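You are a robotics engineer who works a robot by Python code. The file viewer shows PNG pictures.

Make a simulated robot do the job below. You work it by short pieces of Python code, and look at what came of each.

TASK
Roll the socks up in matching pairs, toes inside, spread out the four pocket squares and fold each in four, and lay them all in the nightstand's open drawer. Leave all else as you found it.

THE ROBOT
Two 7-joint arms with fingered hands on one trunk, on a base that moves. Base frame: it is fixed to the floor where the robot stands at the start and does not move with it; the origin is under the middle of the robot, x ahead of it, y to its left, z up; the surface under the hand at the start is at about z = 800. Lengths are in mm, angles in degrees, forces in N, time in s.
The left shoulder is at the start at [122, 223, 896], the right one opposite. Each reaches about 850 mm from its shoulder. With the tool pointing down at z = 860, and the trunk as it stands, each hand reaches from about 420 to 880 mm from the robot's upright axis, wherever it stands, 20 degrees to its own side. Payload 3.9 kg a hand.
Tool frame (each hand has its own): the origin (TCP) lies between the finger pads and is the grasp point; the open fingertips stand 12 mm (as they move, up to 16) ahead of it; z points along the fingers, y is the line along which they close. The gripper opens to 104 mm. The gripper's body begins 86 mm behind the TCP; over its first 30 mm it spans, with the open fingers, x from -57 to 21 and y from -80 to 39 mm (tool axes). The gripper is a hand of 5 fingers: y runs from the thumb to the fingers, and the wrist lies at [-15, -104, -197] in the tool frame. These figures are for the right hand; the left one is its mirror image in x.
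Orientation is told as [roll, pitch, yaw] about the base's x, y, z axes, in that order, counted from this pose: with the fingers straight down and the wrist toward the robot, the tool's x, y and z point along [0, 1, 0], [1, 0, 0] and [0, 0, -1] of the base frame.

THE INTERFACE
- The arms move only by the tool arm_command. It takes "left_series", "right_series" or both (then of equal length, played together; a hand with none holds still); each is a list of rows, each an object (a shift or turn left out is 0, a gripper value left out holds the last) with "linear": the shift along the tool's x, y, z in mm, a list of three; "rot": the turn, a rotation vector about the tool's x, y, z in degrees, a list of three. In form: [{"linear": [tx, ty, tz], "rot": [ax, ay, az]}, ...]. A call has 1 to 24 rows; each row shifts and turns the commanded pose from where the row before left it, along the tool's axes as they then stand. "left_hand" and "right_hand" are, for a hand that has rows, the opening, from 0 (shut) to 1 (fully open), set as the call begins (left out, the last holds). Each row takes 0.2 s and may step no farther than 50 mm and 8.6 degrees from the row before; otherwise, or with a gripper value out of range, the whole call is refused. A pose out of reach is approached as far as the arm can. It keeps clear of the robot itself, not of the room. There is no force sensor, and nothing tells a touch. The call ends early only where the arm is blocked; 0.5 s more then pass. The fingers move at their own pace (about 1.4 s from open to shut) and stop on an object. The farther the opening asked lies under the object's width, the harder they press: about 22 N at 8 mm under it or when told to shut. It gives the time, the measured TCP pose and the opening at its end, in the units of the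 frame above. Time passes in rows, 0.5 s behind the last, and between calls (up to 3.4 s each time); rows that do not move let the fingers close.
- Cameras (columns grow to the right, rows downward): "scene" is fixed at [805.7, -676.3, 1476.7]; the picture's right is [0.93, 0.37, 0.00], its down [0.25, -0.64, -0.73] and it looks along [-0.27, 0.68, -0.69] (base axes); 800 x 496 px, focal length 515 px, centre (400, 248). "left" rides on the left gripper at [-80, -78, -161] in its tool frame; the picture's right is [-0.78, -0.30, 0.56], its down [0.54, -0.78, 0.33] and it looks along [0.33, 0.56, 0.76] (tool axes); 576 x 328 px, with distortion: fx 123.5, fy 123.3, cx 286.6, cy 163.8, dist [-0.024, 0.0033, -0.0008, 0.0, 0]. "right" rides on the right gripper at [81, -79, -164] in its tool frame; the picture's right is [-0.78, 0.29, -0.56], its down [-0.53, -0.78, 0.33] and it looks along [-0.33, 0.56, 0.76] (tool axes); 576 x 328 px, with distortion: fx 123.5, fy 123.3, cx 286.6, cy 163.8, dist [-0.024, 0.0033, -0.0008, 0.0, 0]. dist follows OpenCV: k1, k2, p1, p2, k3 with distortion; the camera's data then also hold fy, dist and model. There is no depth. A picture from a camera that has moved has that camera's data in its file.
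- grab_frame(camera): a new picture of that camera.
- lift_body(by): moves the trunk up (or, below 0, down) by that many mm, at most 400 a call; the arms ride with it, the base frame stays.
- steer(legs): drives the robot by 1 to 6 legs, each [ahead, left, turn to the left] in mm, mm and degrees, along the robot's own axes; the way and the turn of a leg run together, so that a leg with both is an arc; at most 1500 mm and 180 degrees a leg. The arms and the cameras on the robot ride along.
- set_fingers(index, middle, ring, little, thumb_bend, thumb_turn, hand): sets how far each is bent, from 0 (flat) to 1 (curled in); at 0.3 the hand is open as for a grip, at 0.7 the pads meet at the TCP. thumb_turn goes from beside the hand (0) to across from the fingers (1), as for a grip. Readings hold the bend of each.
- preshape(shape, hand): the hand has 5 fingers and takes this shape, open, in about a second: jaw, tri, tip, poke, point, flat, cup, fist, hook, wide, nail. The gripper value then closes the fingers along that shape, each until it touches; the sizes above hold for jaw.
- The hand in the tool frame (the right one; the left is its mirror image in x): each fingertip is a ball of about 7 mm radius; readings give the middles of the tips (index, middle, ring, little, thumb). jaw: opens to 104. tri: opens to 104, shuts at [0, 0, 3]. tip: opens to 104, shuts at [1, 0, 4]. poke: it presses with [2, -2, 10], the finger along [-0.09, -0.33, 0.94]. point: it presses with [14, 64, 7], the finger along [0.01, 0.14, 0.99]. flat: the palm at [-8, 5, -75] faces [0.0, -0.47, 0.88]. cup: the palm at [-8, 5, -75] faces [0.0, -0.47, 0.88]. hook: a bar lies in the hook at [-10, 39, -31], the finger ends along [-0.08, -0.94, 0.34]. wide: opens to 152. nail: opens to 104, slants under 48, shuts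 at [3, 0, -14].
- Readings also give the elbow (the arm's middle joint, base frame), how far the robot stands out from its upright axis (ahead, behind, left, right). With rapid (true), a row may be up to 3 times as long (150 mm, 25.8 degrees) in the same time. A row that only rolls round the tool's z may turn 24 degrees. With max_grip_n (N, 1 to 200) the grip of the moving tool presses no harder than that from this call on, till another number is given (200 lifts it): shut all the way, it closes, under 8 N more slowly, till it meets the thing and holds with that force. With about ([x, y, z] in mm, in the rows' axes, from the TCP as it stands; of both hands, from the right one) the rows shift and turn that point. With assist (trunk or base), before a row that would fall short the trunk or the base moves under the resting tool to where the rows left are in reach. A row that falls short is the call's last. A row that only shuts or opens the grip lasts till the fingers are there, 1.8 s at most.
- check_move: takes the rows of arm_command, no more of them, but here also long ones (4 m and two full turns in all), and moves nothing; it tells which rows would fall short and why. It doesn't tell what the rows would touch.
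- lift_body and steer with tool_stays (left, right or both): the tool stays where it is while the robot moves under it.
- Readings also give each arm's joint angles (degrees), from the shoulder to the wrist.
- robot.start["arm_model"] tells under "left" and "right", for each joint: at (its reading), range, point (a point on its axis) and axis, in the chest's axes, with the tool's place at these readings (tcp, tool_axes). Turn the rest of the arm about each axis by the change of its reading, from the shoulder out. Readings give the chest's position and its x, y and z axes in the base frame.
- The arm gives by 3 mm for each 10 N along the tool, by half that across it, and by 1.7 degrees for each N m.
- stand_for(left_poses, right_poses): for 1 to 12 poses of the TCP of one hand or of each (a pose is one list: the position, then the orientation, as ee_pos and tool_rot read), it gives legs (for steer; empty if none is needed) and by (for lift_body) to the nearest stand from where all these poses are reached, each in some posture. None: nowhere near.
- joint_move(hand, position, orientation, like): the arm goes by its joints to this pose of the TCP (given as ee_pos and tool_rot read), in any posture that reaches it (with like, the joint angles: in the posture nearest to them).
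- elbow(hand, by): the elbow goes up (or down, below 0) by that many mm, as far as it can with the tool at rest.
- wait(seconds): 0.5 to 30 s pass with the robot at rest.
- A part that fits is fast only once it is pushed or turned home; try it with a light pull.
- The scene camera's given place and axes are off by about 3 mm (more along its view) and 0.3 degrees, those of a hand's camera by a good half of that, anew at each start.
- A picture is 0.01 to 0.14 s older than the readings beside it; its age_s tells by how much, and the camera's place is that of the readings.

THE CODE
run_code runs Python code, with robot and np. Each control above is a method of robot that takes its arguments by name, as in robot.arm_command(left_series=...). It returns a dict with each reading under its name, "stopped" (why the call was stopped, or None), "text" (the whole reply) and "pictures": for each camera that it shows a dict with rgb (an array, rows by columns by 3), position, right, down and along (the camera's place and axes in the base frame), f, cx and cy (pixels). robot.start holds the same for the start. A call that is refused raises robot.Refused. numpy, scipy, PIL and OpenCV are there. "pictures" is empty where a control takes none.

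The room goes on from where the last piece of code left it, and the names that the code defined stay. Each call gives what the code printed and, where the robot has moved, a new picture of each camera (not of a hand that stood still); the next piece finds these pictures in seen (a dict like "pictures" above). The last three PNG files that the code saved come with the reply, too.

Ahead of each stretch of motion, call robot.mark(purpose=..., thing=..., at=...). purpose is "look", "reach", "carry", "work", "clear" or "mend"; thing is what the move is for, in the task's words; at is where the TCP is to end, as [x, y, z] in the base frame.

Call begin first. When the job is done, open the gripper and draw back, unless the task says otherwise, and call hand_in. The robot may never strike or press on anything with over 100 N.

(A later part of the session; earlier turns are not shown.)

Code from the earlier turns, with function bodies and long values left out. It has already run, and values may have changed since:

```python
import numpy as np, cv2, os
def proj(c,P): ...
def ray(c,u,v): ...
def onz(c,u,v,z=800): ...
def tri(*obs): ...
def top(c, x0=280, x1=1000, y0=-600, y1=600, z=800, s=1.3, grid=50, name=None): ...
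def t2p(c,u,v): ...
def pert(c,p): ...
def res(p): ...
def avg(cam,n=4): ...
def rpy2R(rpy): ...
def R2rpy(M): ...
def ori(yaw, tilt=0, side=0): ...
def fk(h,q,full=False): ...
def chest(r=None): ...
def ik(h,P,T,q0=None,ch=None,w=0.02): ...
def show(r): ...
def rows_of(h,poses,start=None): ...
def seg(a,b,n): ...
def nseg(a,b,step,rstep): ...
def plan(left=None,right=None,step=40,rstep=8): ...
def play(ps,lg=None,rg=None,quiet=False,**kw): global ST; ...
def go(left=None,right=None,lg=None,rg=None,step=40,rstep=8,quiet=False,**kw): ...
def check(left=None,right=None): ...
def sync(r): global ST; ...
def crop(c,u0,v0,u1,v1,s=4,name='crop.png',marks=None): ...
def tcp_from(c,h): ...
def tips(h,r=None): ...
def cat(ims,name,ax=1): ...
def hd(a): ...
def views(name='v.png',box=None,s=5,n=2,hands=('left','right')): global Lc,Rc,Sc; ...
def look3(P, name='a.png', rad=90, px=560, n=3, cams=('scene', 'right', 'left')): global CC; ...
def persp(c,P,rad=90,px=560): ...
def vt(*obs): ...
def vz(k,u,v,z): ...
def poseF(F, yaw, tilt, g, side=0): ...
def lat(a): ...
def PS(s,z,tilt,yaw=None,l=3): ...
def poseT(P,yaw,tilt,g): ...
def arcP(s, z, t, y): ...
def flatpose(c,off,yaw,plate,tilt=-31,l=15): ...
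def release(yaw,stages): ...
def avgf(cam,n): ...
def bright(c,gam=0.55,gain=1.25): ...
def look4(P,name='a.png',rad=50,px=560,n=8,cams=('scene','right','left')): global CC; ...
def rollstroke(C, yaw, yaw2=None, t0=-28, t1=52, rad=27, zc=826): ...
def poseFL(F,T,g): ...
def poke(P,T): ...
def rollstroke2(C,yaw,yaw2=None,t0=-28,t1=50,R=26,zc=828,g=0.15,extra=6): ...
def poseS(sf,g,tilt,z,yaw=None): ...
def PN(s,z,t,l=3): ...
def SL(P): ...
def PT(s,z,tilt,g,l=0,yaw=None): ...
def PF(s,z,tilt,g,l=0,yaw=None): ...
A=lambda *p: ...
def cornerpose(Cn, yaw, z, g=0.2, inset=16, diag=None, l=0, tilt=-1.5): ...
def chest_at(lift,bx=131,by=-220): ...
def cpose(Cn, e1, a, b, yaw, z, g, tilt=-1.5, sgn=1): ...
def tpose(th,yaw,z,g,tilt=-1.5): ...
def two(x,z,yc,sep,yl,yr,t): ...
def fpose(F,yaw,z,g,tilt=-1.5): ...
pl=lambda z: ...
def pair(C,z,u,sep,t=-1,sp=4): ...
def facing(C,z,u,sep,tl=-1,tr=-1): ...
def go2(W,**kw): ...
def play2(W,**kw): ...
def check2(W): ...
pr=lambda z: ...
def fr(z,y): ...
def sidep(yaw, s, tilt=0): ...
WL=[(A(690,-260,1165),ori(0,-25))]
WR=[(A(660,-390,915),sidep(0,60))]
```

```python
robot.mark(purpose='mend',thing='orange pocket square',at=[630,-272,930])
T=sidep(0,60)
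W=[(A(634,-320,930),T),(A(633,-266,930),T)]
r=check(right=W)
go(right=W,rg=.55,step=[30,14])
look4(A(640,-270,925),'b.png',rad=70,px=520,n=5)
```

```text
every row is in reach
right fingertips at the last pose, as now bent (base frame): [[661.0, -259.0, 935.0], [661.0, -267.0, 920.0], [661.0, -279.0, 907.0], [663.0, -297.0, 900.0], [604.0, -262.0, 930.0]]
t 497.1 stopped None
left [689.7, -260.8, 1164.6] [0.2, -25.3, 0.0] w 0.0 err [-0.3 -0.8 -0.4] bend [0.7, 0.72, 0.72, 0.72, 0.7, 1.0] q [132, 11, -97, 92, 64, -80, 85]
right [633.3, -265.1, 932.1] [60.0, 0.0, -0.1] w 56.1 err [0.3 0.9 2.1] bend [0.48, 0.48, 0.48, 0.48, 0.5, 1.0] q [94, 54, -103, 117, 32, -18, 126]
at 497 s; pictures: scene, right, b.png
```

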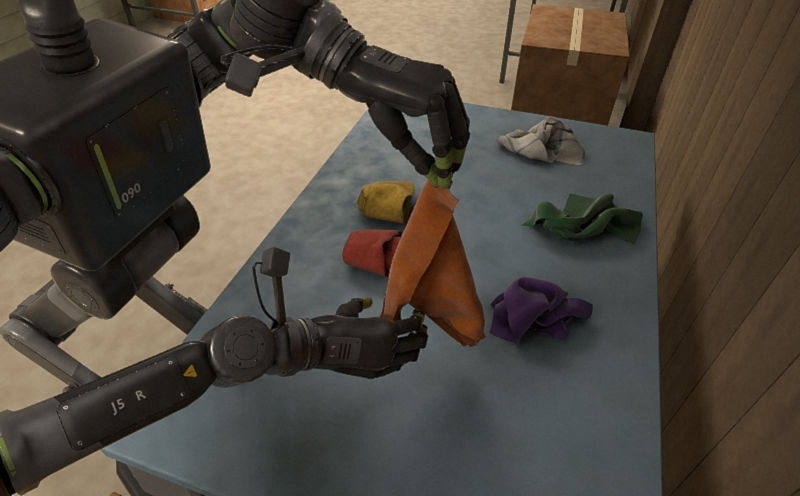

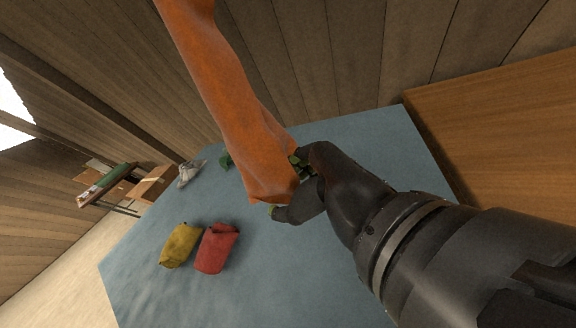

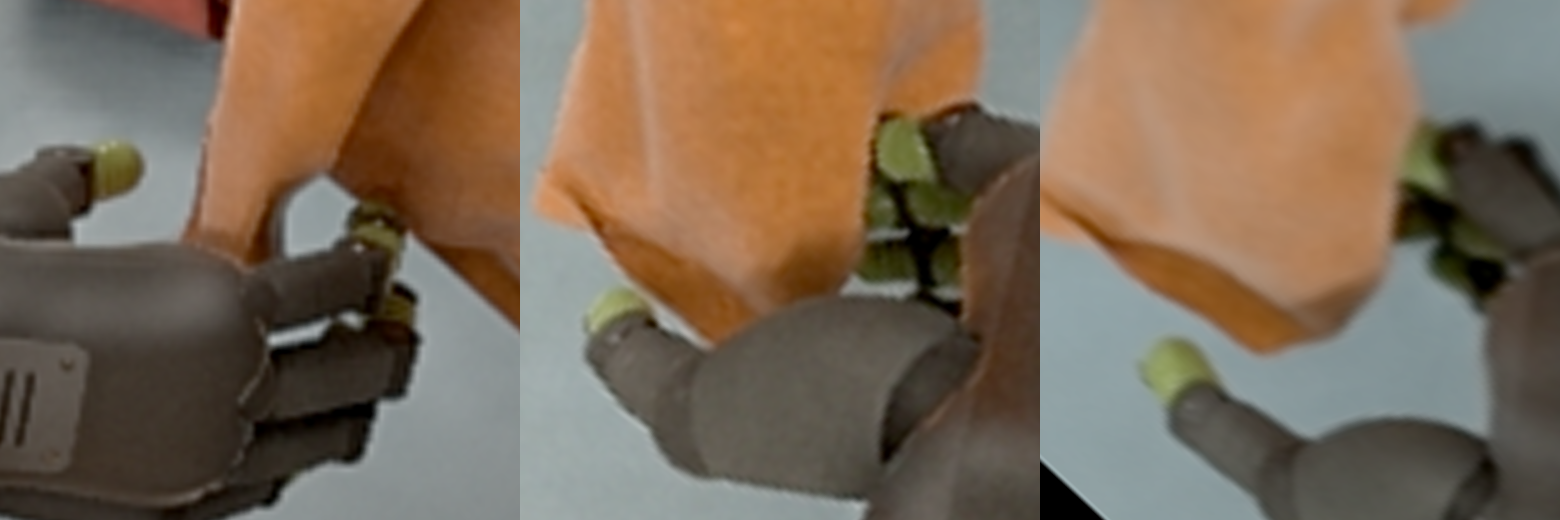

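```python
T=sidep(0,60)
rows=[(A(632,-267-1.2*i,931+0.4*i),T) for i in range(7)]
play(dict(right=rows),rg=0,max_grip_n=7,quiet=True)
robot.mark(purpose='mend',thing='orange pocket square',at=[760,-455,1095])
WW=[]
for f in (0.25,0.5,0.75,1.0):
    L=A(690,-260,1165)*(1-f)+A(760,-235,1095)*f
    a=np.radians(4+86*f); 
    d=A(-57*(1-f),-np.sin(a)*222,-np.cos(a)*222); d*=(232-10*f)/np.linalg.norm(d)
    WW.append(((L,ori(0,-25+5*f)),(L+d,sidep(0,60-50*f,-20*f))))
r=check2(WW)
go2(WW,step=28)
robot.wait(seconds=0.5)
look4(A(750,-345,960),'a.png',rad=200,px=640,n=5)
```

```text
every row is in reach
left fingertips at the last pose, as now bent (base frame): [[765.0, -242.0, 1092.0], [760.0, -225.0, 1091.0], [760.0, -208.0, 1095.0], [756.0, -193.0, 1106.0], [756.0, -236.0, 1089.0]]
right fingertips at the last pose, as now bent (base frame): [[770.0, -451.0, 1097.0], [770.0, -467.0, 1094.0], [768.0, -485.0, 1094.0], [765.0, -501.0, 1103.0], [745.0, -455.0, 1088.0]]
t 502.4 stopped None
left [760.3, -235.8, 1094.0] [0.1, -20.1, 0.0] w 0.0 err [ 0.3 -0.8 -1. ] bend [0.7, 0.72, 0.72, 0.72, 0.7, 1.0] q [123, 12, -101, 83, 61, -71, 79]
right [760.0, -457.1, 1095.6] [10.7, -19.4, -3.7] w 0.0 err [ 0.  -0.1  0.6] bend [0.7, 0.71, 0.72, 0.72, 0.7, 1.0] q [138, 48, -123, 97, 74, -44, 65]
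at 505 s; pictures: scene, right, left, a.png
```

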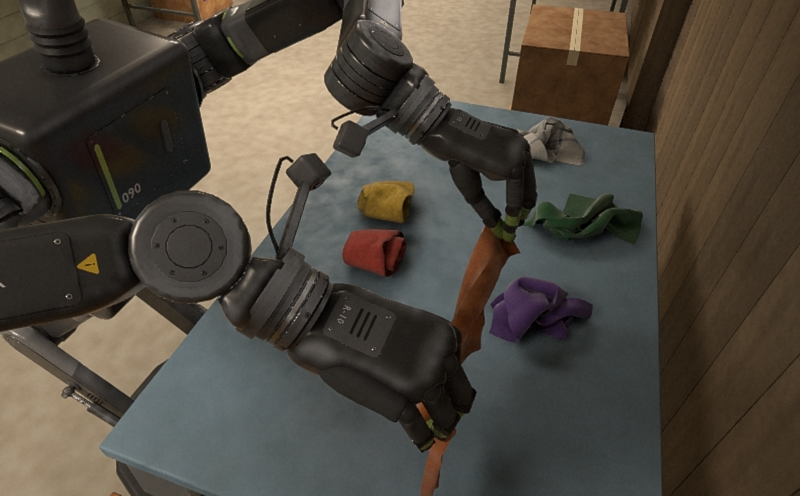

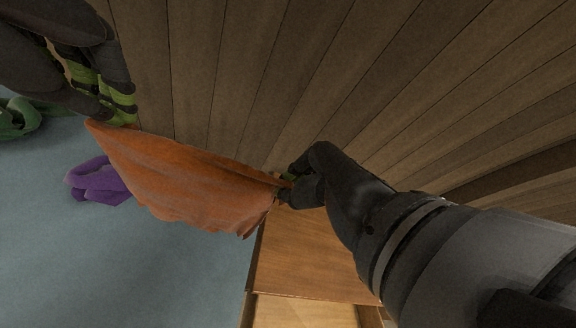

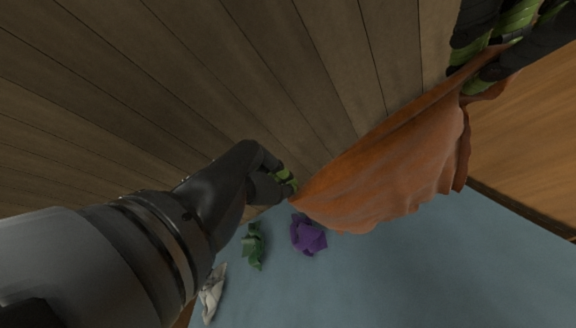

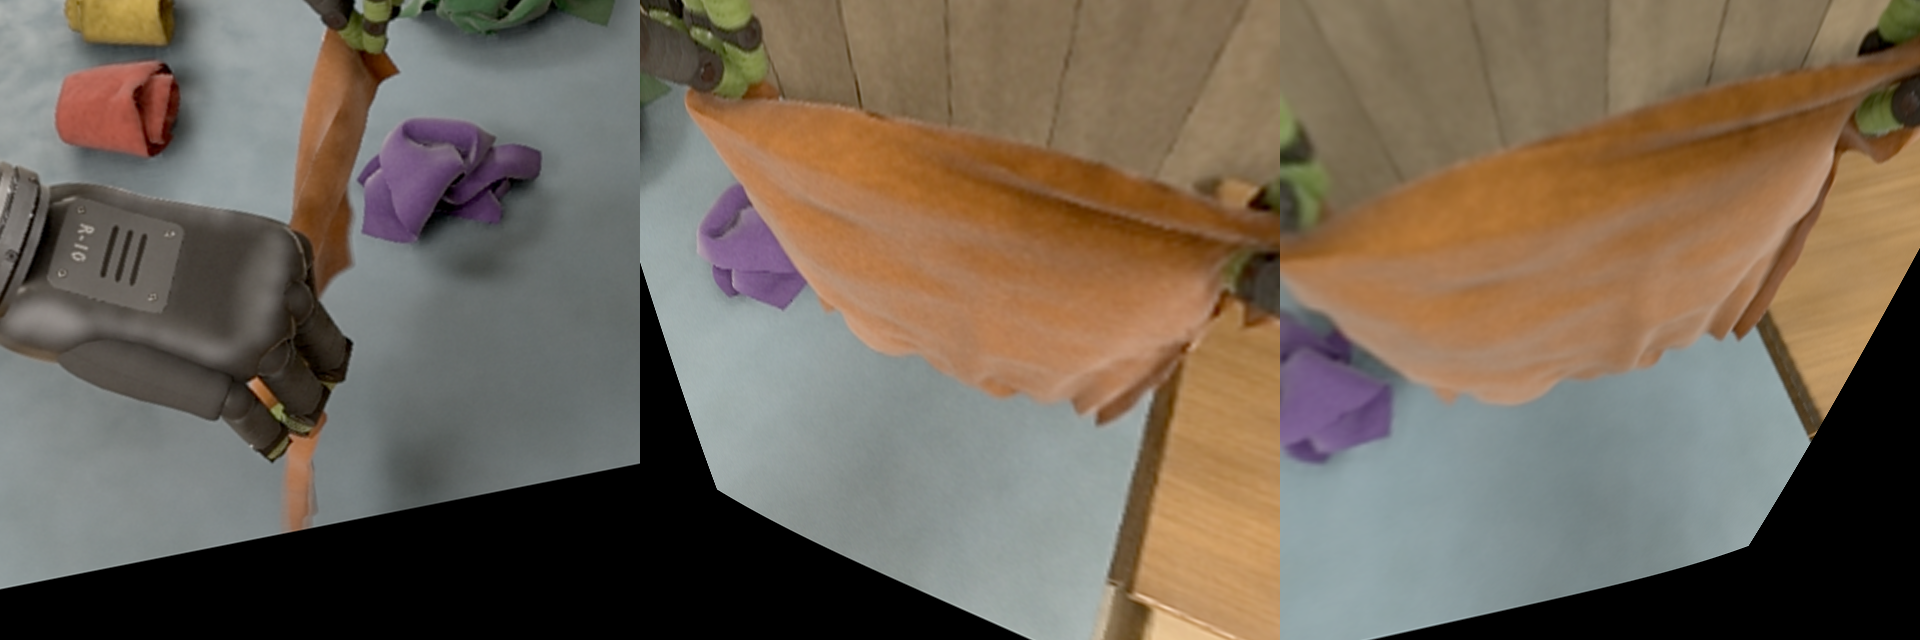

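```python
robot.mark(purpose='work',thing='orange pocket square',at=[556,-446,826])
def lay2(x,z,t,yl=-224,yr=-447,sr=5): return ((A(x,yl,z),ori(0,t)),(A(x,yr,z),sidep(0,sr,t)))
WW=[lay2(825,1088,-25),lay2(818,1050,-25),lay2(750,1000,-25),lay2(650,915,-25,sr=0),lay2(558,828,-25,sr=0)]
r=check2(WW)
go2(WW,step=[20,14,22,24,20])
c=bright(avgf('scene',4))
top(c,480,900,-520,-150,z=804,s=2.2,grid=20,name='b.png')
```

```text
every row is in reach
left fingertips at the last pose, as now bent (base frame): [[563.0, -230.0, 826.0], [558.0, -213.0, 824.0], [558.0, -196.0, 828.0], [553.0, -181.0, 839.0], [556.0, -224.0, 822.0]]
right fingertips at the last pose, as now bent (base frame): [[562.0, -439.0, 826.0], [561.0, -457.0, 825.0], [557.0, -474.0, 828.0], [555.0, -489.0, 840.0], [551.0, -446.0, 821.0]]
t 509.9 stopped None
left [556.3, -224.3, 828.3] [0.0, -25.0, 0.0] w 0.0 err [-1.7 -0.3  0.3] bend [0.7, 0.72, 0.72, 0.72, 0.7, 1.0] q [99, 8, -122, 125, 22, -101, 129]
right [557.5, -445.9, 829.1] [0.3, -25.2, -0.2] w 0.0 err [-0.5  1.1  1.1] bend [0.7, 0.71, 0.72, 0.72, 0.7, 1.0] q [94, 65, -124, 141, -7, -74, 106]
at 510 s; pictures: scene, right, left, b.png
```

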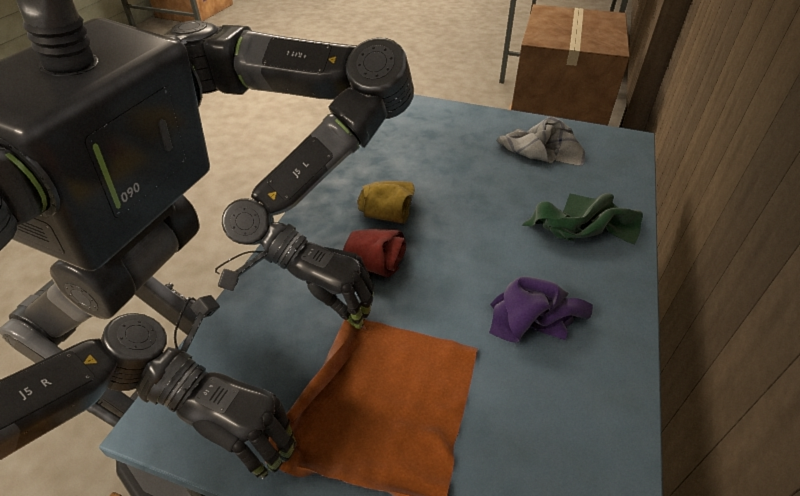

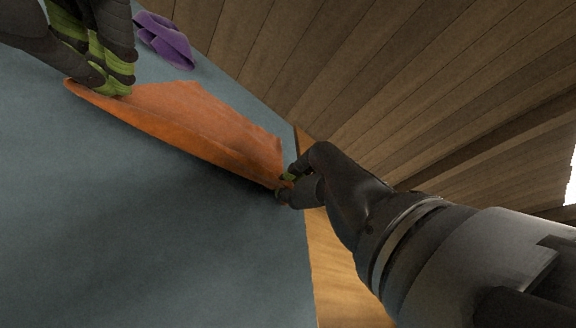

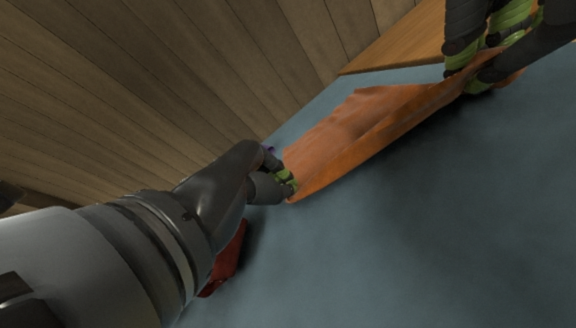

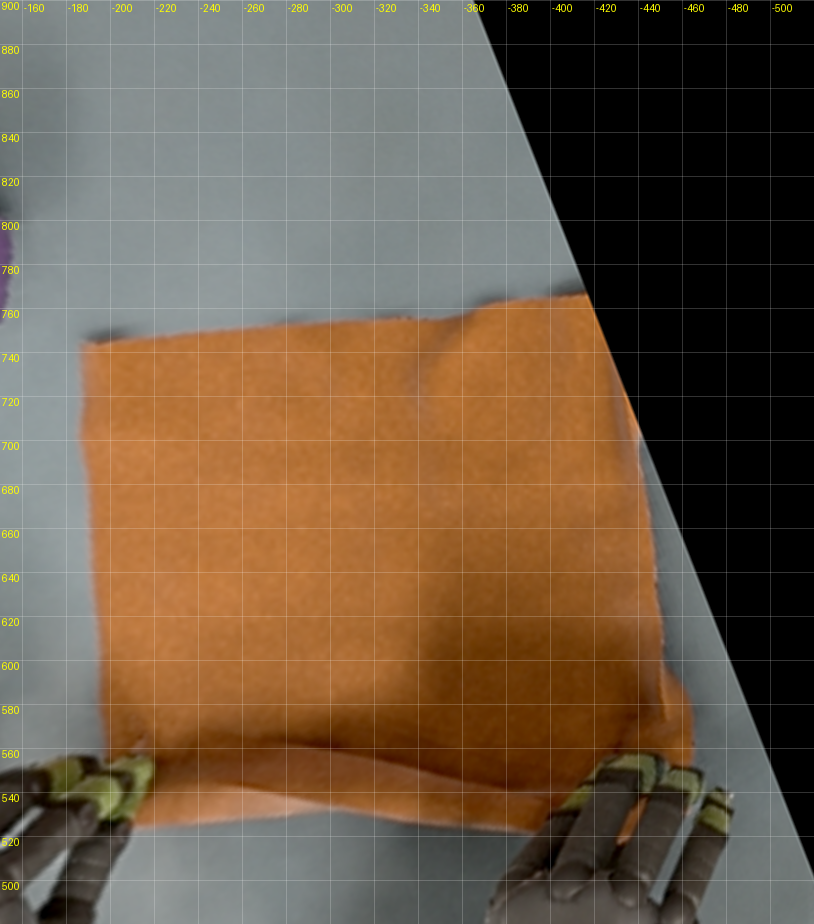

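```python
look4(A(565,-235,825),'a.png',rad=70,px=520,n=6)
look4(A(565,-440,825),'b.png',rad=70,px=520,n=6)
look4(A(640,-340,815),'c.png',rad=180,px=640,n=6)
```

```text
at 510 s; pictures: a.png, b.png, c.png
```

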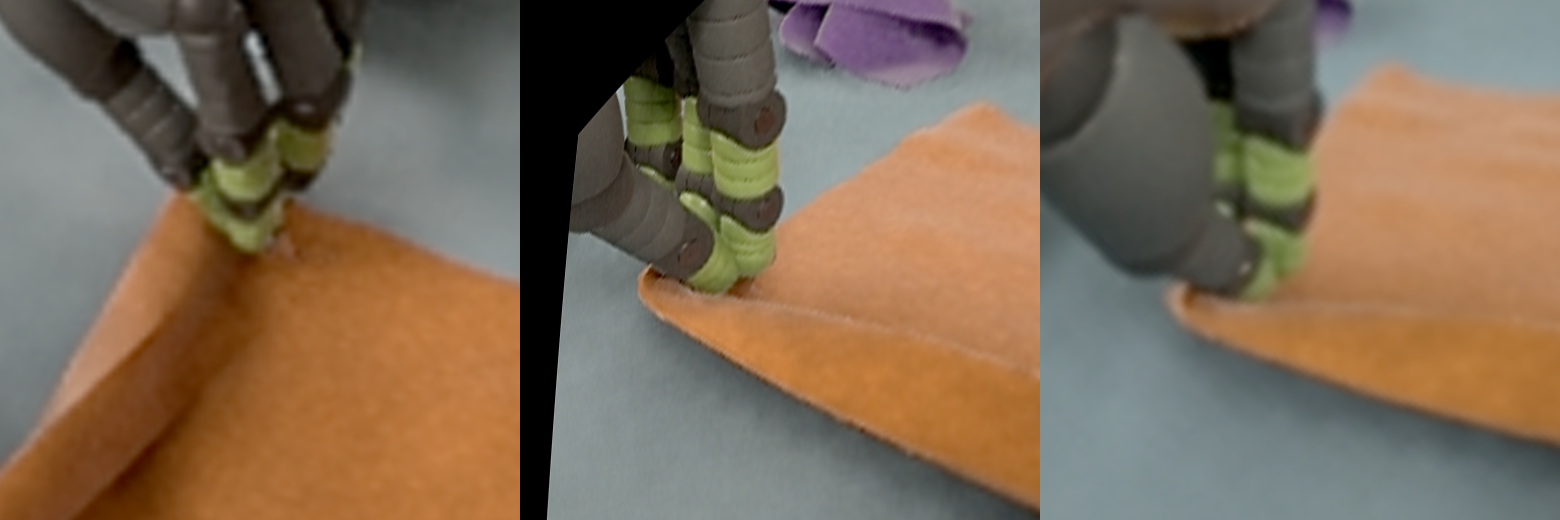

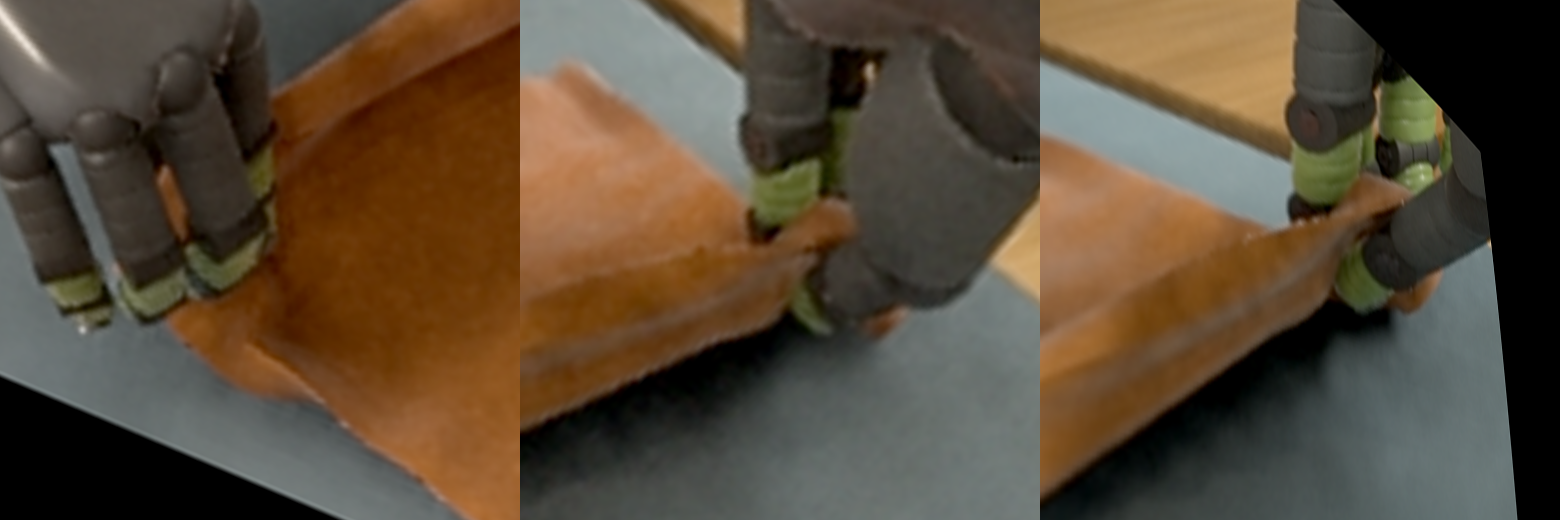

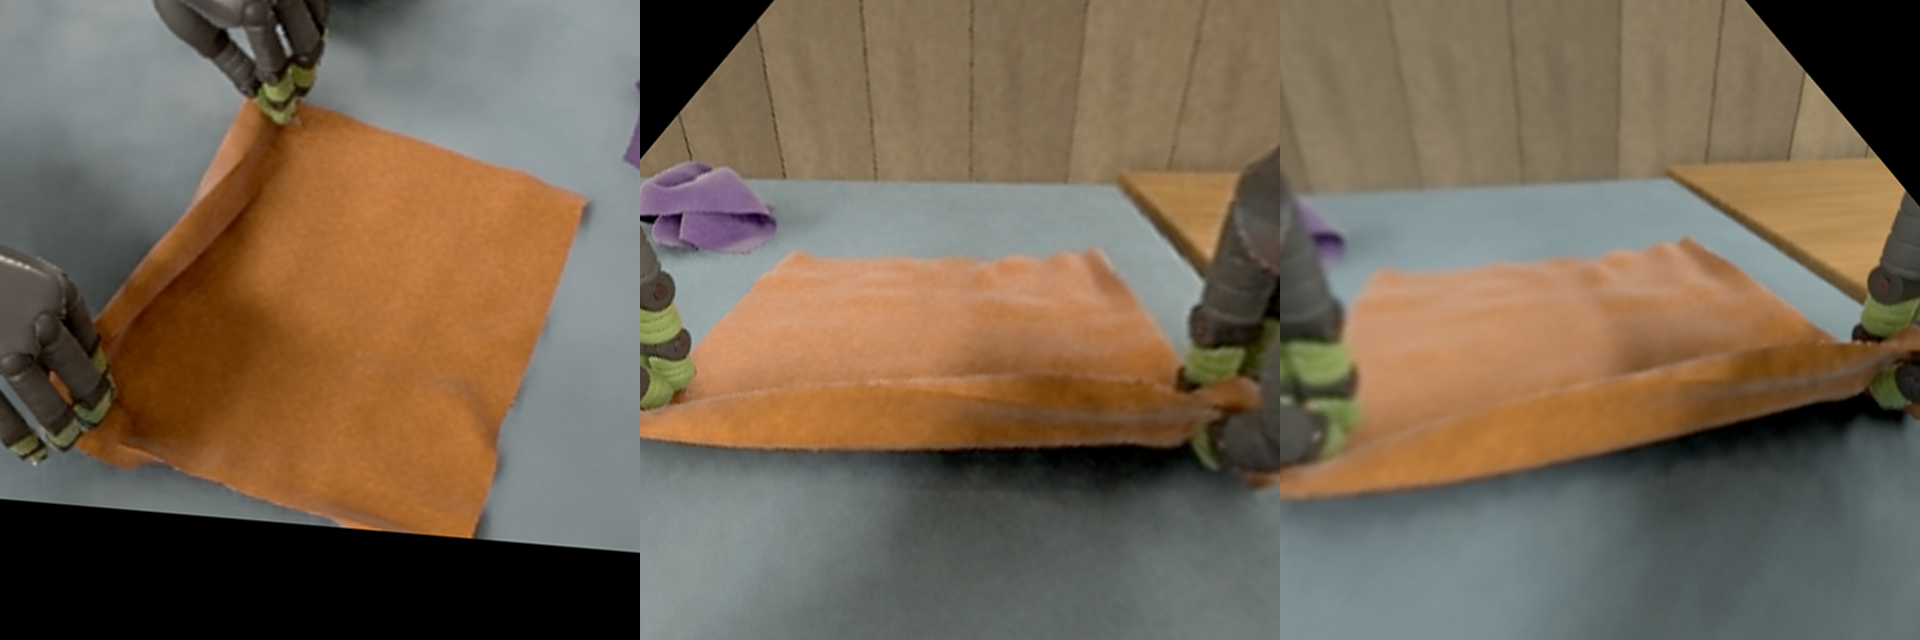

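```python
robot.mark(purpose='work',thing='orange pocket square',at=[483,-446,828])
r=robot.steer(legs=[[-75,0,0]]); sync(r); print(r['robot x, y, heading'],r['stopped'],r['left_ee_pos'],r['right_ee_pos'],r['t'])
c=bright(avgf('scene',4))
top(c,420,840,-520,-150,z=804,s=2.2,grid=20,name='b.png')
look4(A(570,-340,815),'c.png',rad=180,px=640,n=6)
```

```text
[55.2, -223.4, -0.1] None [483.1, -224.8, 827.8] [483.9, -446.5, 828.6] 511.8
at 512 s; pictures: scene, right, left, b.png, c.png
```

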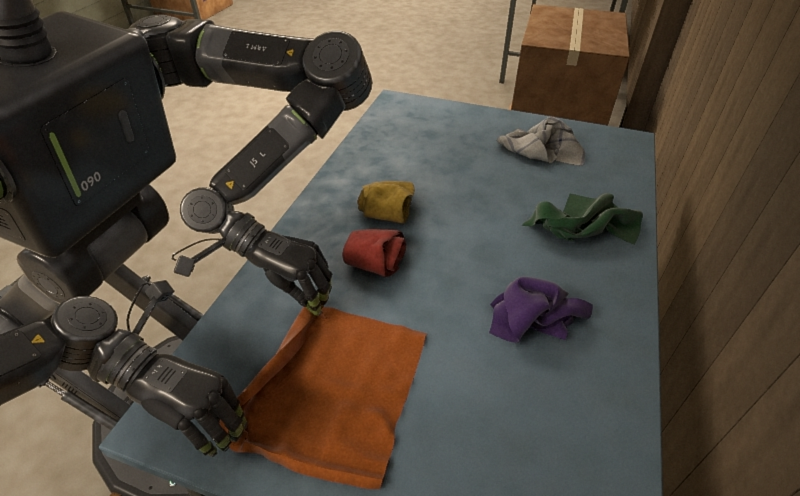

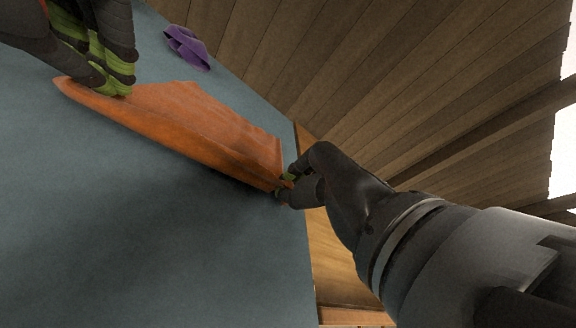

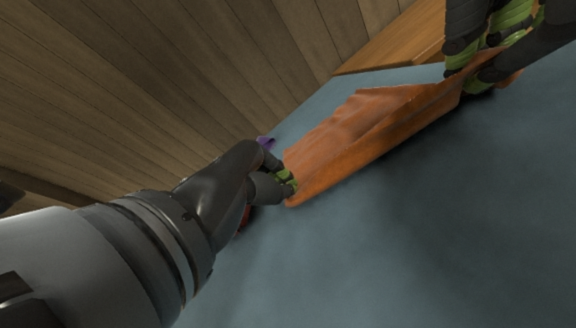

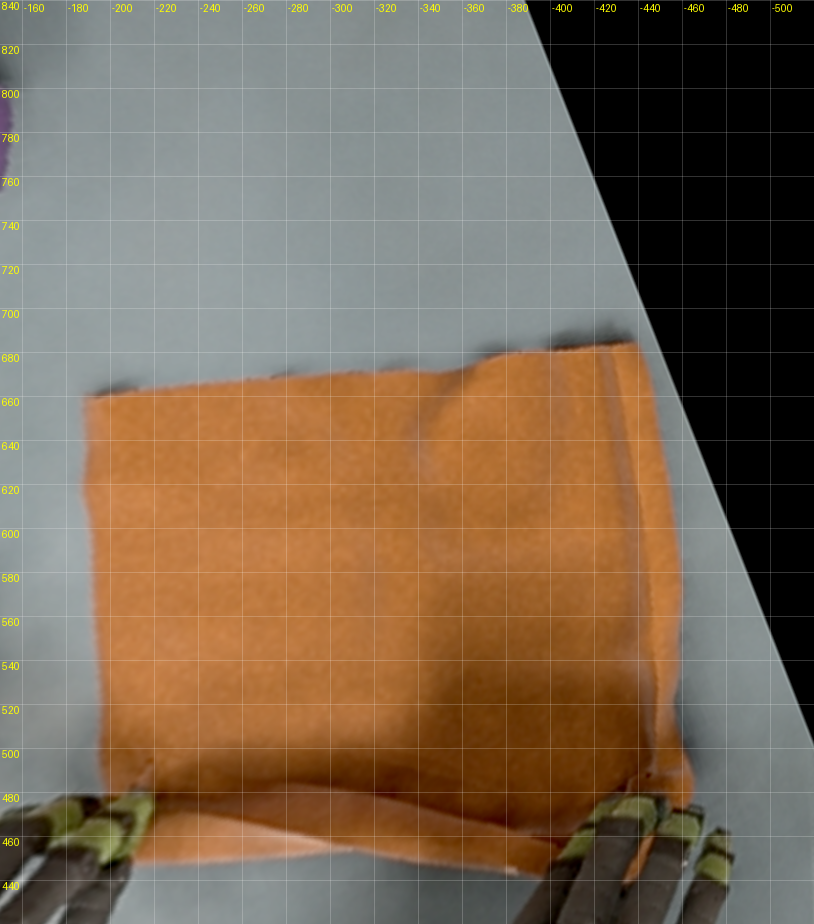

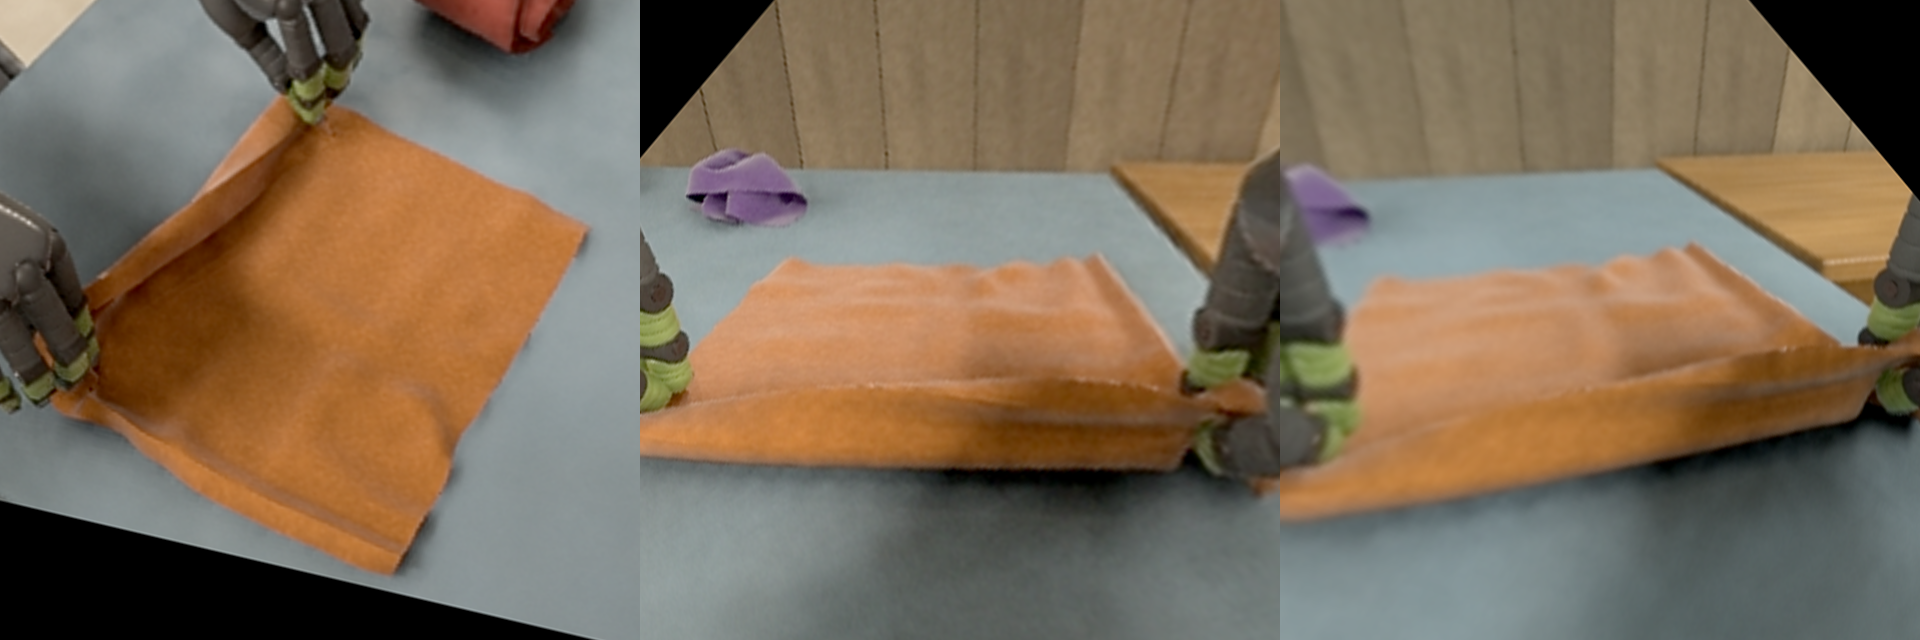

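```python
robot.mark(purpose='clear',thing='orange pocket square',at=[500,-460,900])
def lay2b(x,z,t,yl=-224,yr=-447): return ((A(x,yl,z),ori(0,t)),(A(x,yr,z),ori(0,t)))
WW=[lay2b(483,829,-25),lay2b(482,831,-24),lay2b(480,834,-22),lay2b(476,838,-19),lay2b(470,843,-15),lay2b(464,852,-11),lay2b(466,870,-7),lay2b(480,895,-3)]
r=check2(WW)
play2(WW,lg=.35,rg=.35)
c=bright(avgf('scene',4))
top(c,380,800,-520,-150,z=804,s=2.2,grid=20,name='b.png')
look4(A(550,-340,815),'c.png',rad=180,px=640,n=6)
```

```text
every row is in reach
left fingertips at the last pose, as now bent (base frame): [[484.0, -230.0, 891.0], [479.0, -213.0, 891.0], [480.0, -196.0, 894.0], [480.0, -181.0, 907.0], [476.0, -224.0, 891.0]]
right fingertips at the last pose, as now bent (base frame): [[482.0, -440.0, 891.0], [481.0, -458.0, 890.0], [479.0, -475.0, 895.0], [481.0, -490.0, 907.0], [470.0, -447.0, 890.0]]
t 514.7 stopped None
left [481.0, -223.5, 894.2] [0.1, -3.0, 0.1] w 34.6 err [ 1.   0.5 -0.8] bend [0.56, 0.56, 0.56, 0.56, 0.57, 1.0] q [108, 18, -104, 122, 55, -87, 109]
right [480.4, -446.8, 894.8] [-0.2, -3.0, -0.1] w 36.6 err [ 0.4  0.2 -0.2] bend [0.56, 0.56, 0.56, 0.56, 0.56, 1.0] q [115, 65, -115, 137, 50, -70, 82]
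at 515 s; pictures: scene, right, left, b.png, c.png
```

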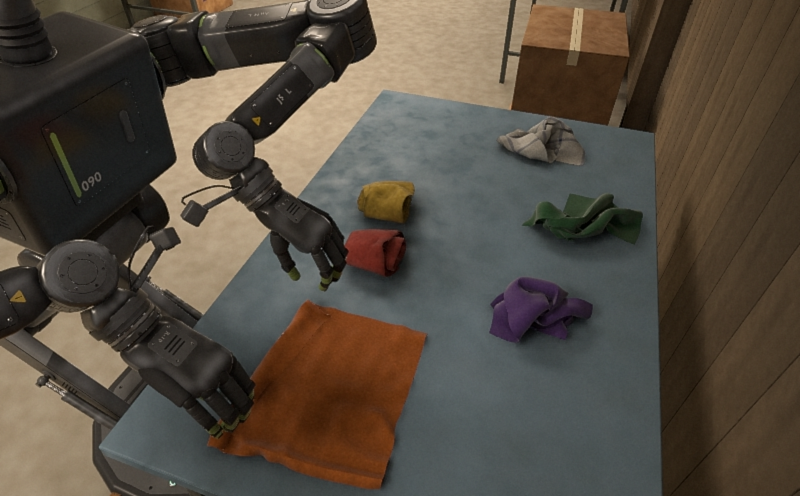

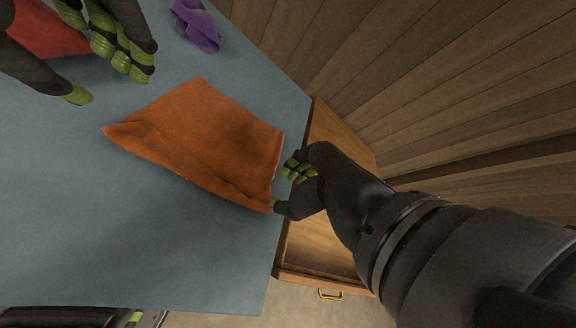

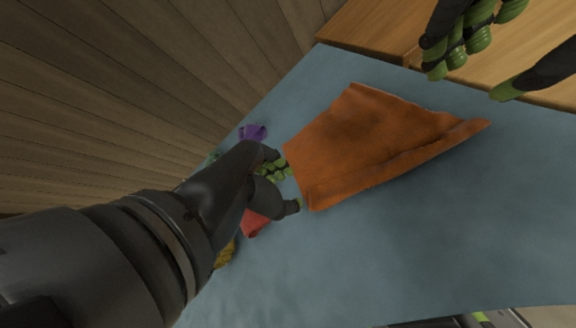

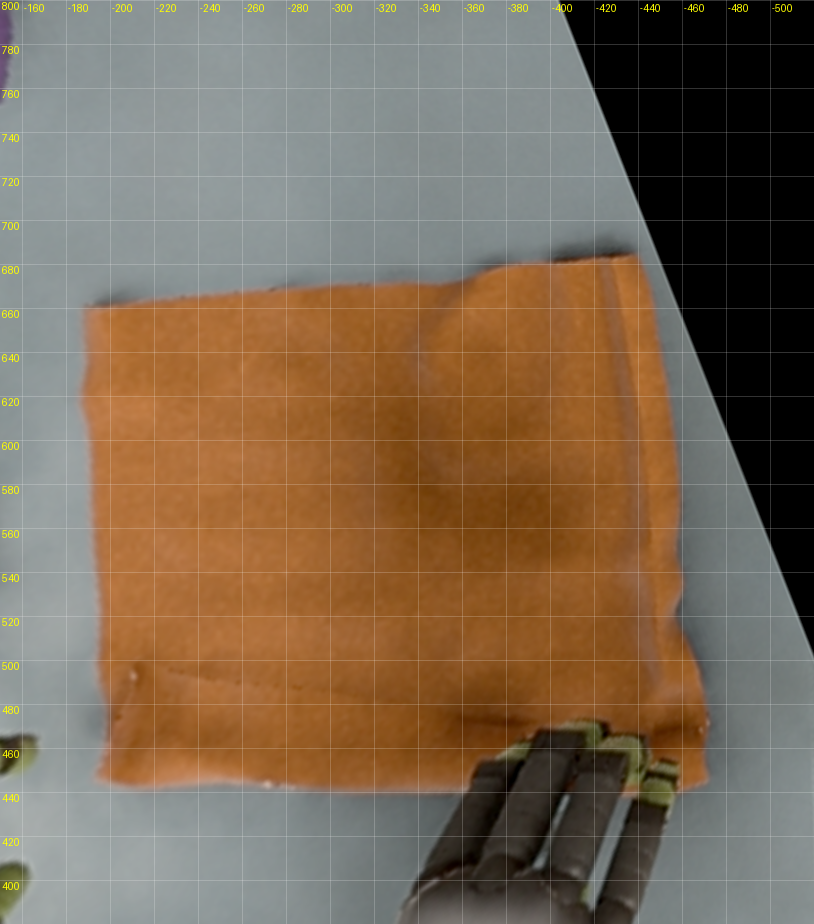

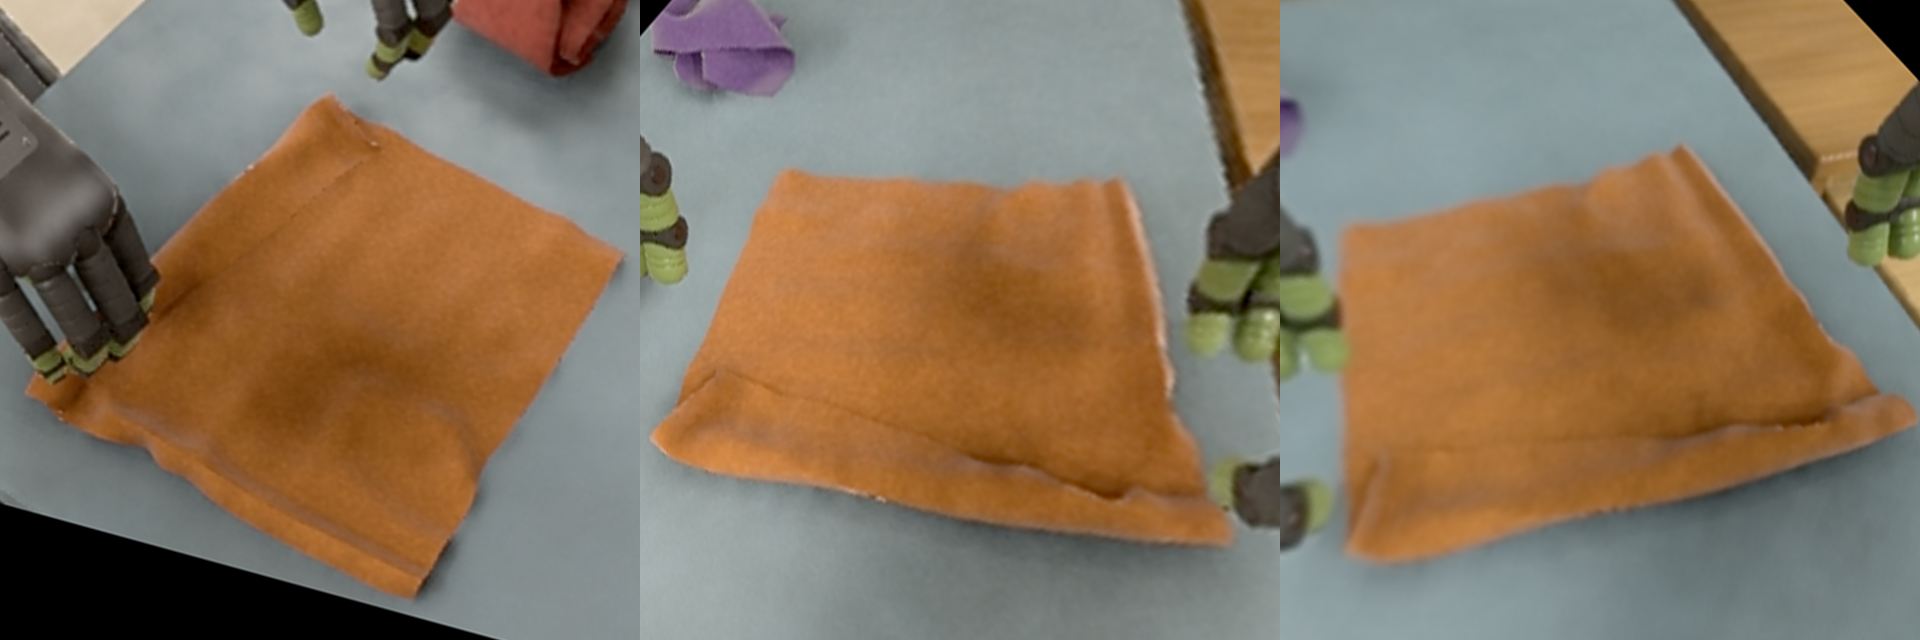

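```python
robot.mark(purpose='mend',thing='orange pocket square',at=[462,-420,811])
def fp(F,yaw,z,g,t=-1):  # pose with finger tips at F
    h=hd(yaw)[:2]; d=15+104*g
    return (A(F[0]-h[0]*d/2,F[1]-h[1]*d/2,z),ori(yaw,t))
FL=(519,-232); FR=(497,-415)
g0=.15
W0=[(fp(FL,0,850,g0),fp(FR,0,850,g0)),(fp(FL,0,826,g0),fp(FR,0,826,g0)),(fp(FL,0,811.6,g0),fp(FR,0,811.6,g0))]
W1=[(fp(FL,0,811.6,min(1,g0+.15*i)),fp(FR,0,811.6,min(.78,g0+.15*i))) for i in range(1,8)]
r=check2(W0+W1)
```

```text
every row is in reach
left fingertips at the last pose, as now bent (base frame): [[484.0, -238.0, 808.0], [484.0, -221.0, 808.0], [485.0, -205.0, 812.0], [487.0, -189.0, 824.0], [433.0, -232.0, 808.0]]
right fingertips at the last pose, as now bent (base frame): [[475.0, -409.0, 808.0], [475.0, -426.0, 808.0], [474.0, -442.0, 812.0], [476.0, -458.0, 824.0], [423.0, -415.0, 808.0]]
at 515 s; pictures: scene
```

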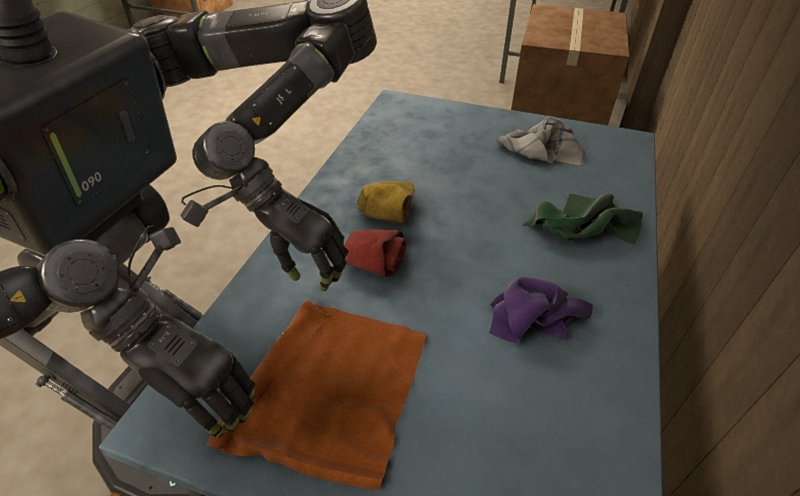

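```python
go2(W0,lg=g0,rg=g0,step=[30,16,7],quiet=True)
play2(W1,lg=1,rg=.78,quiet=True)
up=[((W1[-1][0][0]+A(dx,0,dz),W1[-1][0][1]),(W1[-1][1][0]+A(dx,0,dz),W1[-1][1][1])) for dx,dz in ((0,6),(0,16),(15,35),(40,55),(60,65))]
play2(up)
c=bright(avgf('scene',4))
top(c,340,760,-520,-150,z=804,s=2.2,grid=20,name='b.png')
look4(A(520,-340,815),'c.png',rad=180,px=640,n=6)
```

```text
t 520.7 stopped None
left [520.1, -231.3, 876.5] [0.1, -1.1, 0.1] w 96.4 err [ 0.6  0.7 -0.1] bend [0.31, 0.3, 0.3, 0.32, 0.35, 0.97] q [105, 17, -105, 113, 55, -82, 102]
right [508.2, -414.6, 875.4] [-0.1, -1.0, -0.1] w 81.8 err [-0.7  0.4 -1.2] bend [0.39, 0.39, 0.39, 0.39, 0.39, 0.99] q [113, 55, -116, 130, 50, -68, 86]
at 524 s; pictures: scene, right, left, b.png, c.png
```

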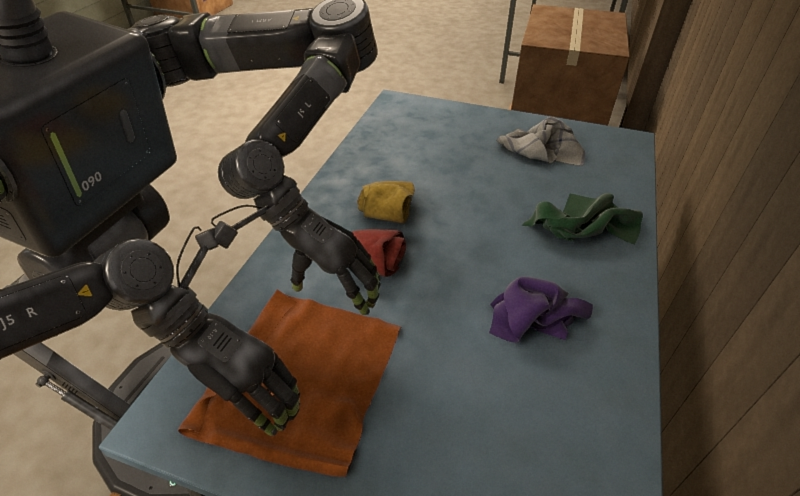

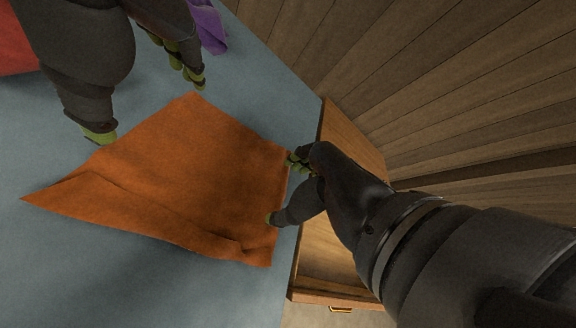

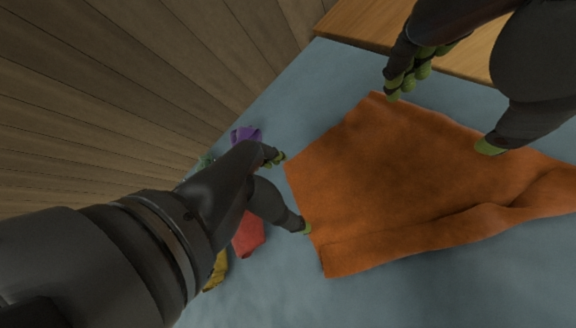

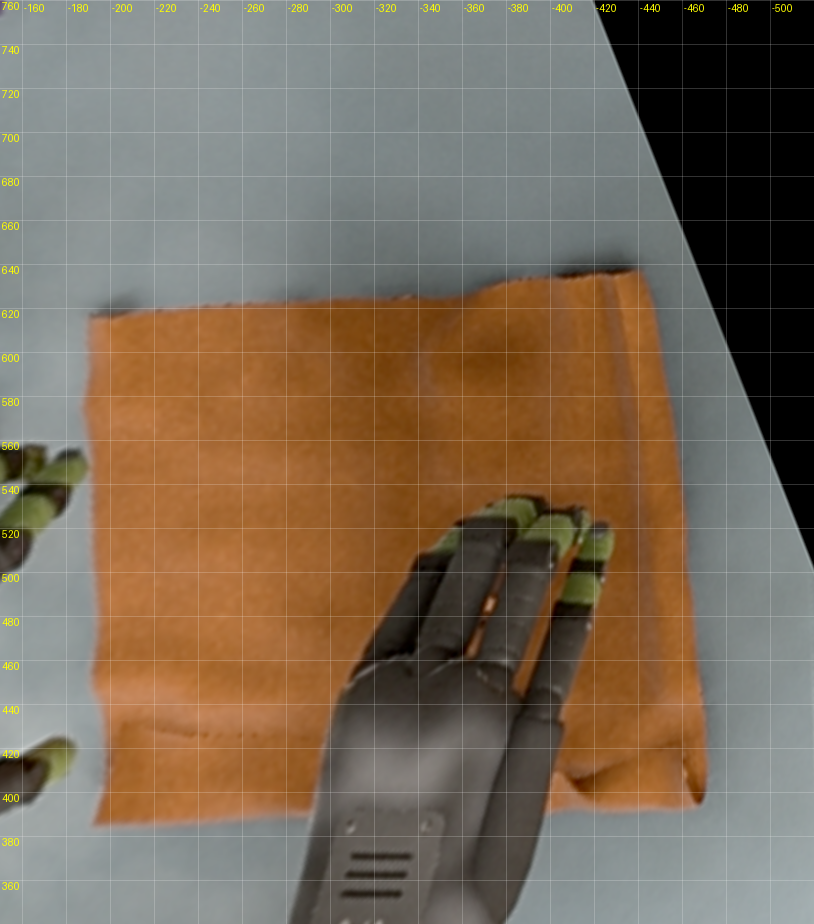

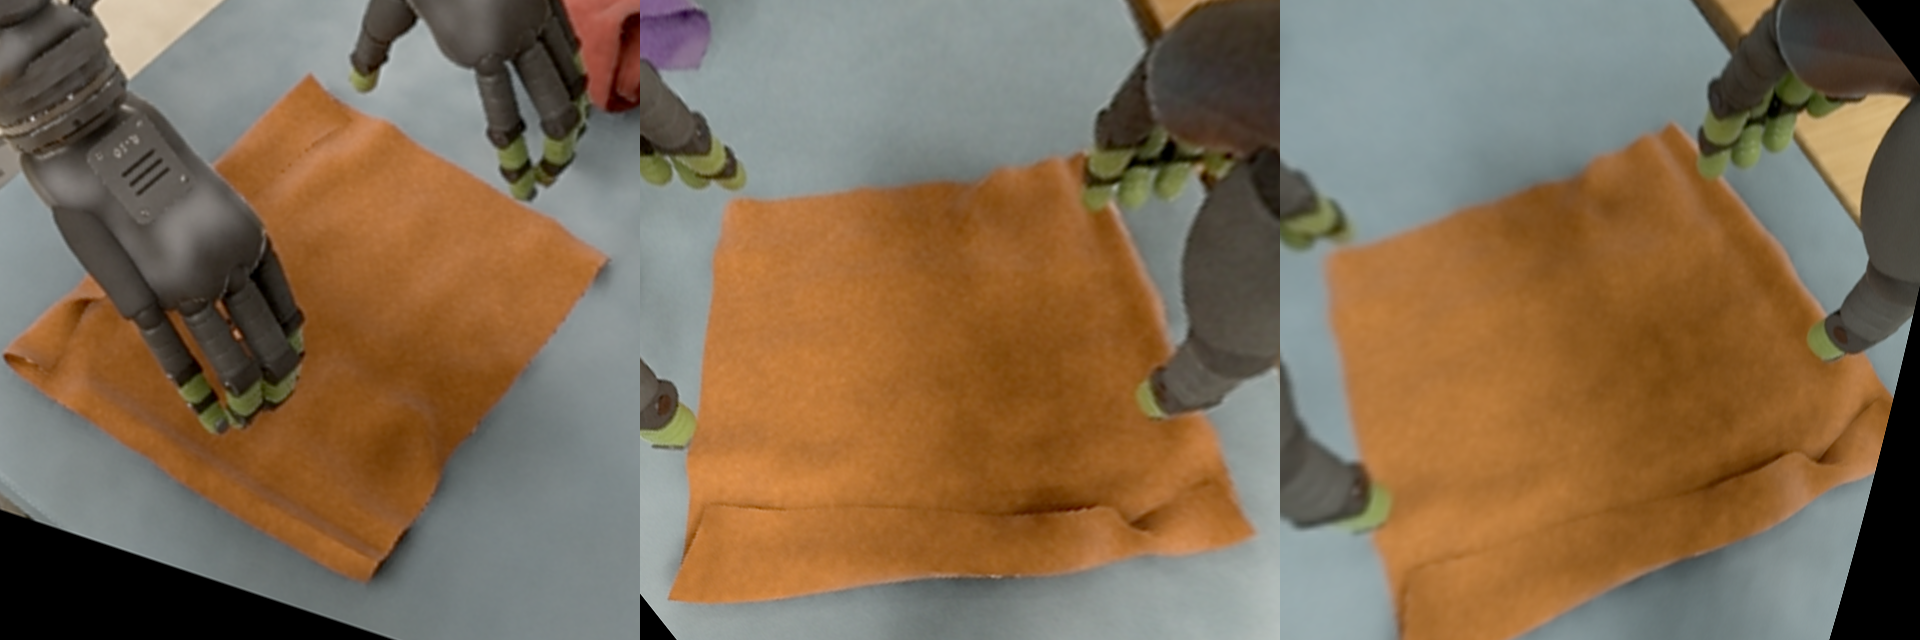

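```python
def pr(C,z,yaw,sep,t=-1,sp=3):
    h=hd(yaw)[:2]; l=np.array([-h[1],h[0]]); C=np.array(C[:2],float)
    a=C+l*sep/2; b=C-l*sep/2
    return ((A(a[0],a[1],z),ori(yaw-sp,t)),(A(b[0],b[1],z),ori(yaw+sp,t)))
robot.mark(purpose='work',thing='orange pocket square',at=[499,-436,811])
C=(490,-327); yw0=4.5; sep=220
W0=[pr(C,845,yw0,sep),pr(C,824,yw0,sep),pr(C,811.3,yw0,sep)]
r=check2(W0)
go2(W0,lg=.58,rg=.58,step=[25,14,7],quiet=True)
play2([W0[-1]]*7,lg=0,rg=0,max_grip_n=7,quiet=True)
play2([pr(C,811.3+dz,yw0,sep) for dz in (4,8,13,20,30,42)])
look4(A(500,-330,825),'c.png',rad=170,px=640,n=5)
```

```text
every row is in reach
left fingertips at the last pose, as now bent (base frame): [[538.0, -222.0, 809.0], [540.0, -205.0, 808.0], [540.0, -189.0, 812.0], [536.0, -173.0, 831.0], [422.0, -219.0, 809.0]]
right fingertips at the last pose, as now bent (base frame): [[544.0, -424.0, 808.0], [547.0, -441.0, 808.0], [550.0, -457.0, 812.0], [551.0, -473.0, 827.0], [451.0, -443.0, 807.0]]
t 530.2 stopped None
left [482.0, -217.1, 853.0] [0.1, -1.1, 1.7] w 0.0 err [ 0.6  0.2 -0.3] bend [0.71, 0.71, 0.72, 0.72, 0.7, 1.0] q [103, 18, -107, 120, 51, -86, 110]
right [498.6, -436.3, 853.2] [0.0, -0.8, 7.4] w 2.3 err [-0.   0.4 -0.1] bend [0.72, 0.72, 0.72, 0.72, 0.62, 1.0] q [111, 62, -118, 130, 47, -59, 76]
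at 530 s; pictures: scene, right, left, c.png
```

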